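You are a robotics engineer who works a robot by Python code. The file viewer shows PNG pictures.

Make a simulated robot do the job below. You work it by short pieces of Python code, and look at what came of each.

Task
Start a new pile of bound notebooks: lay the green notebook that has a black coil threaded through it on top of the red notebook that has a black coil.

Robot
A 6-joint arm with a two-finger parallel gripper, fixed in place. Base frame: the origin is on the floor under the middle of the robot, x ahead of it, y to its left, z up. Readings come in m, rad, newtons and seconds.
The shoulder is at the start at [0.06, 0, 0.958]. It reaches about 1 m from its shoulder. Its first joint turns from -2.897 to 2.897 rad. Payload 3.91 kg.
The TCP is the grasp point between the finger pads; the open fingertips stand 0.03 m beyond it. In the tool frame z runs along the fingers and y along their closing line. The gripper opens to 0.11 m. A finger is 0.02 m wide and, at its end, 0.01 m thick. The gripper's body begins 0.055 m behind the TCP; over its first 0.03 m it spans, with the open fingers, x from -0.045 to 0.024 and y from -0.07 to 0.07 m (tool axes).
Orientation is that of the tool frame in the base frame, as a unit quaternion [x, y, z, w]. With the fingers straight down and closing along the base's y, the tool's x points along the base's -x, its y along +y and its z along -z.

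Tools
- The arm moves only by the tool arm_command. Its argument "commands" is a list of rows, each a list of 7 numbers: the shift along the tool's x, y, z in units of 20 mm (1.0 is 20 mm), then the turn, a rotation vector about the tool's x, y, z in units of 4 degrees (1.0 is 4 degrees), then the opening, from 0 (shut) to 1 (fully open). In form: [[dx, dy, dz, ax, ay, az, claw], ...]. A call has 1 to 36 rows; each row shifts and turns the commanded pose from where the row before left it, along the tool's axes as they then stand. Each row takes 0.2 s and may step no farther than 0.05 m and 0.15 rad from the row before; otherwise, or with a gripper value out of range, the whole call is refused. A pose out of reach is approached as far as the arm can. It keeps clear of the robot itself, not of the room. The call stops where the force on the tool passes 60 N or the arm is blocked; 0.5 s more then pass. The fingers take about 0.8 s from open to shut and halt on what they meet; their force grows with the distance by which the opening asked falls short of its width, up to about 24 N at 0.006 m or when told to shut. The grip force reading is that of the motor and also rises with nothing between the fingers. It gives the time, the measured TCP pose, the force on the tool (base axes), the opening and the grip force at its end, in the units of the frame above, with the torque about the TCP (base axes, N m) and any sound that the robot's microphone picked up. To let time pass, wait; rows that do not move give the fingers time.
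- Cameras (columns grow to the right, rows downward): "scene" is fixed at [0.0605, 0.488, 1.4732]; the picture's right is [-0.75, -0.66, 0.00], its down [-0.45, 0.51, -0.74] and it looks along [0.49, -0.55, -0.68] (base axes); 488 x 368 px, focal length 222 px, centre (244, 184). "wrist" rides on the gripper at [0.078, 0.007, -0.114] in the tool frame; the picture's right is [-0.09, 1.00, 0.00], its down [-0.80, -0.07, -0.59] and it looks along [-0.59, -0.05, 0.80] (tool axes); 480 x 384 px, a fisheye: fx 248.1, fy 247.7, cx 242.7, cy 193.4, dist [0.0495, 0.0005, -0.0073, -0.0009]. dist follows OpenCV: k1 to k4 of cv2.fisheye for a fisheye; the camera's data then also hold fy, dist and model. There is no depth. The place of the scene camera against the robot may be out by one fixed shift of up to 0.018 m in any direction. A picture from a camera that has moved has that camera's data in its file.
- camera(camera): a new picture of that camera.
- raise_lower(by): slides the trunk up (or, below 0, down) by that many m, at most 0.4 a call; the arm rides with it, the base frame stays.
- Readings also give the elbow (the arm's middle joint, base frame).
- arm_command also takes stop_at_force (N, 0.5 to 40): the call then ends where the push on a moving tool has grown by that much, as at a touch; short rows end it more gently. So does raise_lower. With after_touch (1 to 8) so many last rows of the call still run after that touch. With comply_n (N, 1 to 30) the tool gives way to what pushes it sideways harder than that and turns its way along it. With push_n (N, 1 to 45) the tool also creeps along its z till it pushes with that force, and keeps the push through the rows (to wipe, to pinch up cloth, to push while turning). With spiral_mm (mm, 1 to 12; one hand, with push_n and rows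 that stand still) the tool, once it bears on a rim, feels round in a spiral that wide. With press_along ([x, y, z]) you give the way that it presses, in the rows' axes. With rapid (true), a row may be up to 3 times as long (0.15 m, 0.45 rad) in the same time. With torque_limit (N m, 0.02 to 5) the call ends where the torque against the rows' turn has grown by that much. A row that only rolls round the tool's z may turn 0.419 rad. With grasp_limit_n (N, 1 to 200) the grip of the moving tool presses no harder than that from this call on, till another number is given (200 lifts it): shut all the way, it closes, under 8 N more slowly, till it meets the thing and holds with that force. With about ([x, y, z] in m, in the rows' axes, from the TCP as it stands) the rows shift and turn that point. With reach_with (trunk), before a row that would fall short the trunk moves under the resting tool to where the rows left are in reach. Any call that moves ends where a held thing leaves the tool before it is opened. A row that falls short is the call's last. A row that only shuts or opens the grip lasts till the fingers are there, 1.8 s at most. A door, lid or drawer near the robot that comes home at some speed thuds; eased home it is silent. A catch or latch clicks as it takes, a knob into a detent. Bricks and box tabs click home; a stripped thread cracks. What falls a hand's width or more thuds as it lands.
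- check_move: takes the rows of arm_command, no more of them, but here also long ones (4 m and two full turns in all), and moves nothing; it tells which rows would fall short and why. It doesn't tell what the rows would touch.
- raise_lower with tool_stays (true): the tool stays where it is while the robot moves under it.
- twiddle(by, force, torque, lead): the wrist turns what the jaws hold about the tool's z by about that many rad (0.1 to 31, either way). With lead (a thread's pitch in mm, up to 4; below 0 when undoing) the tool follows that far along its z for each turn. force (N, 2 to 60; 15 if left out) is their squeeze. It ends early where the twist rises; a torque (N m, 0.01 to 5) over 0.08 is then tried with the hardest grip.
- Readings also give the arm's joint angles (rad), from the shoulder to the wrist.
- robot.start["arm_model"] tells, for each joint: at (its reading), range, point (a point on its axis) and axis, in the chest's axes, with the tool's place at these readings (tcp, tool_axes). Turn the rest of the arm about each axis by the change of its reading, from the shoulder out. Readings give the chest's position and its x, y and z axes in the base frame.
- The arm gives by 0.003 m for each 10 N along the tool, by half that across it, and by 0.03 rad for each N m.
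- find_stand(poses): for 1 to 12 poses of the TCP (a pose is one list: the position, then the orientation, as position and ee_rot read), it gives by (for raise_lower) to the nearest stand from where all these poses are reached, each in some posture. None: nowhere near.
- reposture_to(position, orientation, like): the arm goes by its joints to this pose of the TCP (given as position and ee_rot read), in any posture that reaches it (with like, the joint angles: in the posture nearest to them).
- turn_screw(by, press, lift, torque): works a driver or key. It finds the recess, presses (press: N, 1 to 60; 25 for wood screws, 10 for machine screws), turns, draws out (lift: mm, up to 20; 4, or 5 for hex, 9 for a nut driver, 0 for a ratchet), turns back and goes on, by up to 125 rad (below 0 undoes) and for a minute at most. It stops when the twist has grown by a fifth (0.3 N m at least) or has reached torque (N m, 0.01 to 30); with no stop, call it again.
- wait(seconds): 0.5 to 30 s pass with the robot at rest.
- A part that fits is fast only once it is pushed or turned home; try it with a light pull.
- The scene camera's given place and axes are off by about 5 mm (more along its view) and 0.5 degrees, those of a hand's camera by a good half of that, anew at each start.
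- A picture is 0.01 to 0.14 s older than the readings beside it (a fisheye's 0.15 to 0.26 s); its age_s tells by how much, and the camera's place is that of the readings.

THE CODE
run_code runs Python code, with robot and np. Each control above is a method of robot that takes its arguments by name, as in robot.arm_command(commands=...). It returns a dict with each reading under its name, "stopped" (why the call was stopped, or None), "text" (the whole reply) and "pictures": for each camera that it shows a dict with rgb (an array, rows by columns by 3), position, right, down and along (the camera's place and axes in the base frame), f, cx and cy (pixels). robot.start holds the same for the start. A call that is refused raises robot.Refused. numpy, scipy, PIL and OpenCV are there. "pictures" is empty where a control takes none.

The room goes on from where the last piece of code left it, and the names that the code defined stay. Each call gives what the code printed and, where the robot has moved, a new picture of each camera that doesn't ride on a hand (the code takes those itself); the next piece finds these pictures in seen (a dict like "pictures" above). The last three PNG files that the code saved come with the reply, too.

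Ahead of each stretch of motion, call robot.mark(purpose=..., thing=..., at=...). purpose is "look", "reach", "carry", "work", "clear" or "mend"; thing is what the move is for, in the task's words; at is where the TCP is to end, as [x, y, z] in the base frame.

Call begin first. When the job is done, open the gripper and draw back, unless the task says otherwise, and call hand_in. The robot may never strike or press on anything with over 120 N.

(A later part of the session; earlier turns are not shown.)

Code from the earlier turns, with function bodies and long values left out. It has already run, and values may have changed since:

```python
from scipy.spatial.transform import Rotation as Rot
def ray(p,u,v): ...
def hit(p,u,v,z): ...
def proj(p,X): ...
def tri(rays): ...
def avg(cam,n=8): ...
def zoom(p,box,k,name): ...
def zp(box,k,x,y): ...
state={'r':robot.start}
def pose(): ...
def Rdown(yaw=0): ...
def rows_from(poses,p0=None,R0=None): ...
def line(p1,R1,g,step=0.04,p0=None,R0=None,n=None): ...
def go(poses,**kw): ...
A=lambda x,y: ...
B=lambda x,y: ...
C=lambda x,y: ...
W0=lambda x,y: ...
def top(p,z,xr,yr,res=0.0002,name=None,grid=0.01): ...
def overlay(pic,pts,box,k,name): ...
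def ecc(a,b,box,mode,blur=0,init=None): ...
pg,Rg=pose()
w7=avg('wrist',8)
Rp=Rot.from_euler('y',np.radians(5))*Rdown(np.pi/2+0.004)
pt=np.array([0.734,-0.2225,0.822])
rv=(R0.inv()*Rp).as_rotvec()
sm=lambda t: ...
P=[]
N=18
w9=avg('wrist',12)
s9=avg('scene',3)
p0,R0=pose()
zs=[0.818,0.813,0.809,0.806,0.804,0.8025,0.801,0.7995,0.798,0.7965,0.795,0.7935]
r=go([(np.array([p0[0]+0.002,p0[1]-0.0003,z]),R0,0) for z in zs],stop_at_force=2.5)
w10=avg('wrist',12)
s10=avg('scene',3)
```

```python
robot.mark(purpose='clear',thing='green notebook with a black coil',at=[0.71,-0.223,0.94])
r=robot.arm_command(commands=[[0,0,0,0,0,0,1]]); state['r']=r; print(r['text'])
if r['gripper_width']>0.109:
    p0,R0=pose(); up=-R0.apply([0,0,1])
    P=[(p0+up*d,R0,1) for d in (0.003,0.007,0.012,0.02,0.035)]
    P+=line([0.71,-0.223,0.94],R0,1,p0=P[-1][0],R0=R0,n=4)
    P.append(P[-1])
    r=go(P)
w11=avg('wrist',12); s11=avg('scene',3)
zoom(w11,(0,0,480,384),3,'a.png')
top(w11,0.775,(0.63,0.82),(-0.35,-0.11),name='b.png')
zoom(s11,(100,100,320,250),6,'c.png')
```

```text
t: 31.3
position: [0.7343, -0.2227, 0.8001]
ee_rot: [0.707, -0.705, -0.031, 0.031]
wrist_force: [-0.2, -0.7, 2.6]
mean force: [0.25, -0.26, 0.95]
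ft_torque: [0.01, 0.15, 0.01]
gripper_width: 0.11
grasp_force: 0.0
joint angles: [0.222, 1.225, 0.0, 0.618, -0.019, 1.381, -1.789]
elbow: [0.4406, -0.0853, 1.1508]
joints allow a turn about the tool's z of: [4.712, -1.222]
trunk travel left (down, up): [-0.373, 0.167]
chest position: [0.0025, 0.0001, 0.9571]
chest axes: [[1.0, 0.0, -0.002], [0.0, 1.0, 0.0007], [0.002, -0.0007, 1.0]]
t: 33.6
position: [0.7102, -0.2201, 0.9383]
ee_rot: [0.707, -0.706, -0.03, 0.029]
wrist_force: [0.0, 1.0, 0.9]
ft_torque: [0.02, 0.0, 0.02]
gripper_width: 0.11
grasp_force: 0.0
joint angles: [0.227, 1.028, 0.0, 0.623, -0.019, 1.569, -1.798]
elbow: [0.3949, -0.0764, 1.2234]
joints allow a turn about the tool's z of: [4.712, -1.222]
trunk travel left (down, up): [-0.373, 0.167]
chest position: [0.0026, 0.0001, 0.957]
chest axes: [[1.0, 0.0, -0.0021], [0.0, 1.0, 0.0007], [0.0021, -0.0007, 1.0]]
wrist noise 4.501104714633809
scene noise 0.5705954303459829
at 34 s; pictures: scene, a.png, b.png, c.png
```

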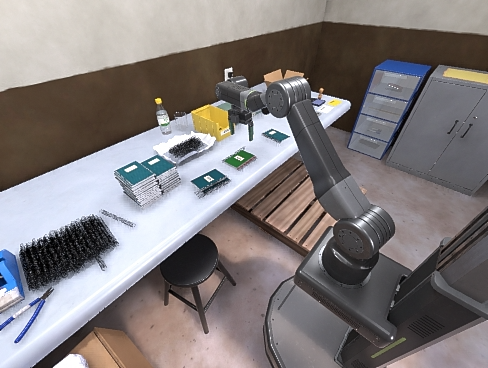

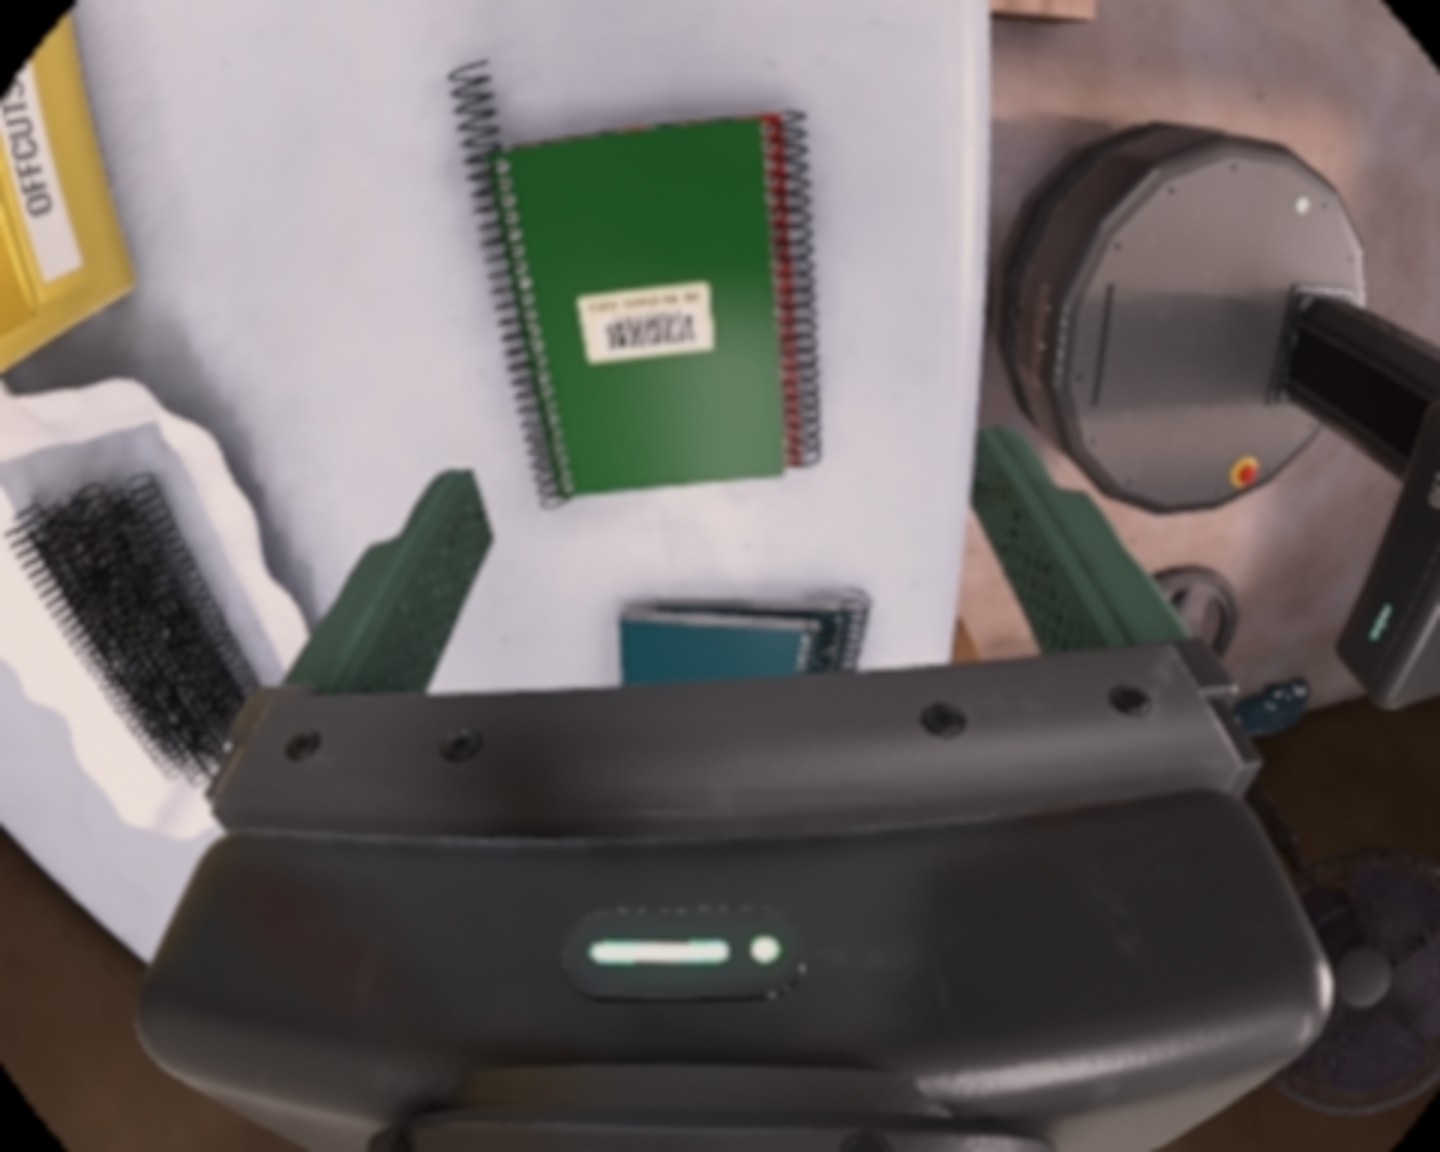

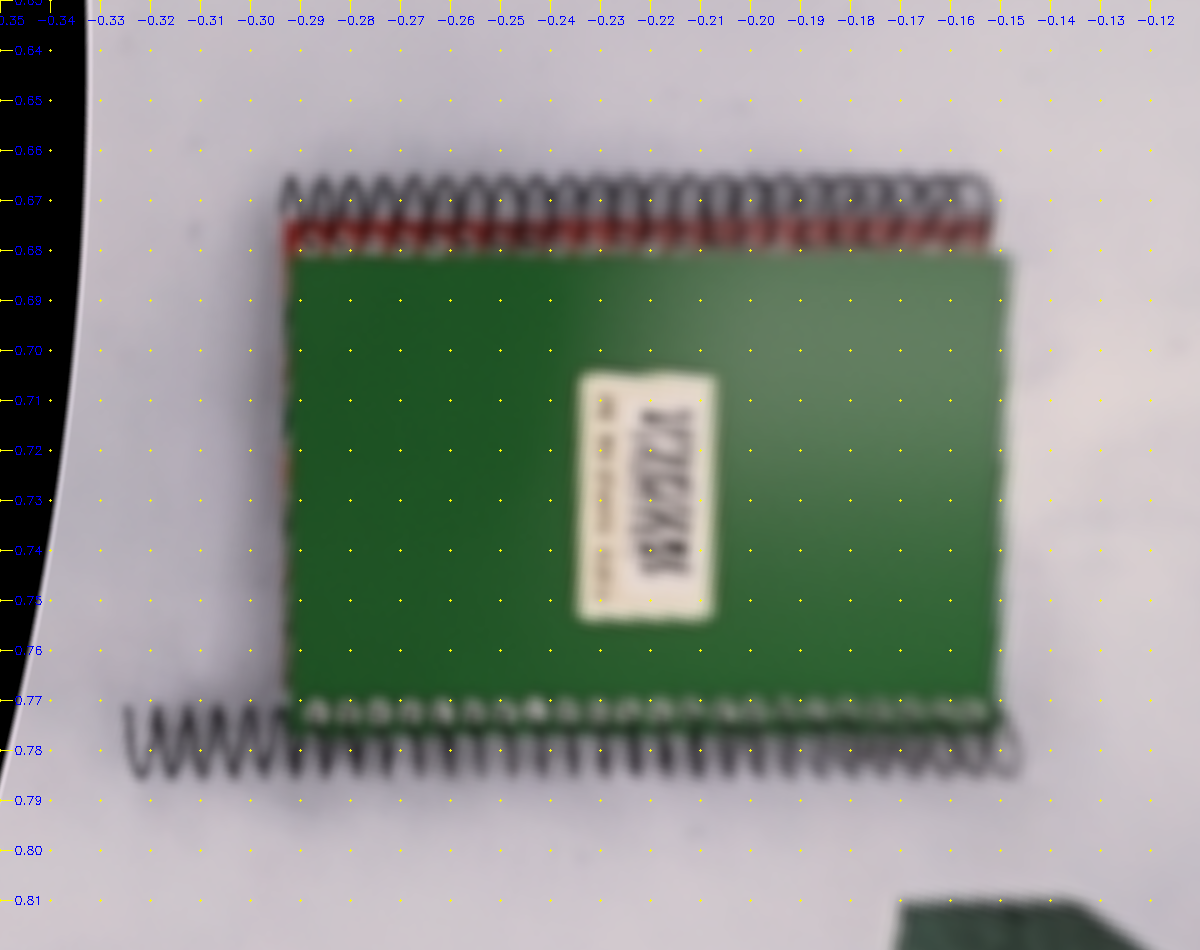

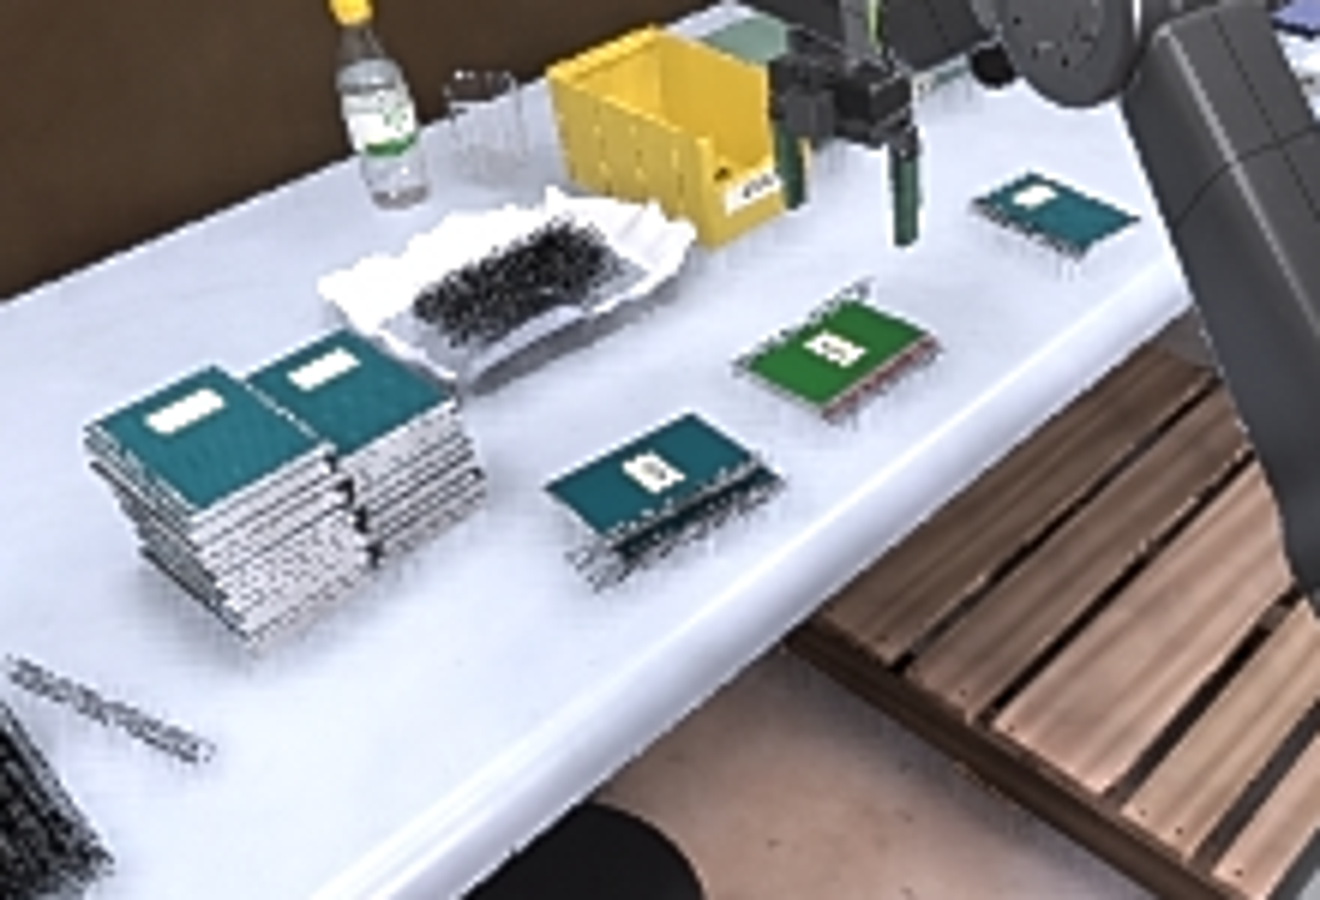

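Request:
hand_in()

```text
Handed in.
```

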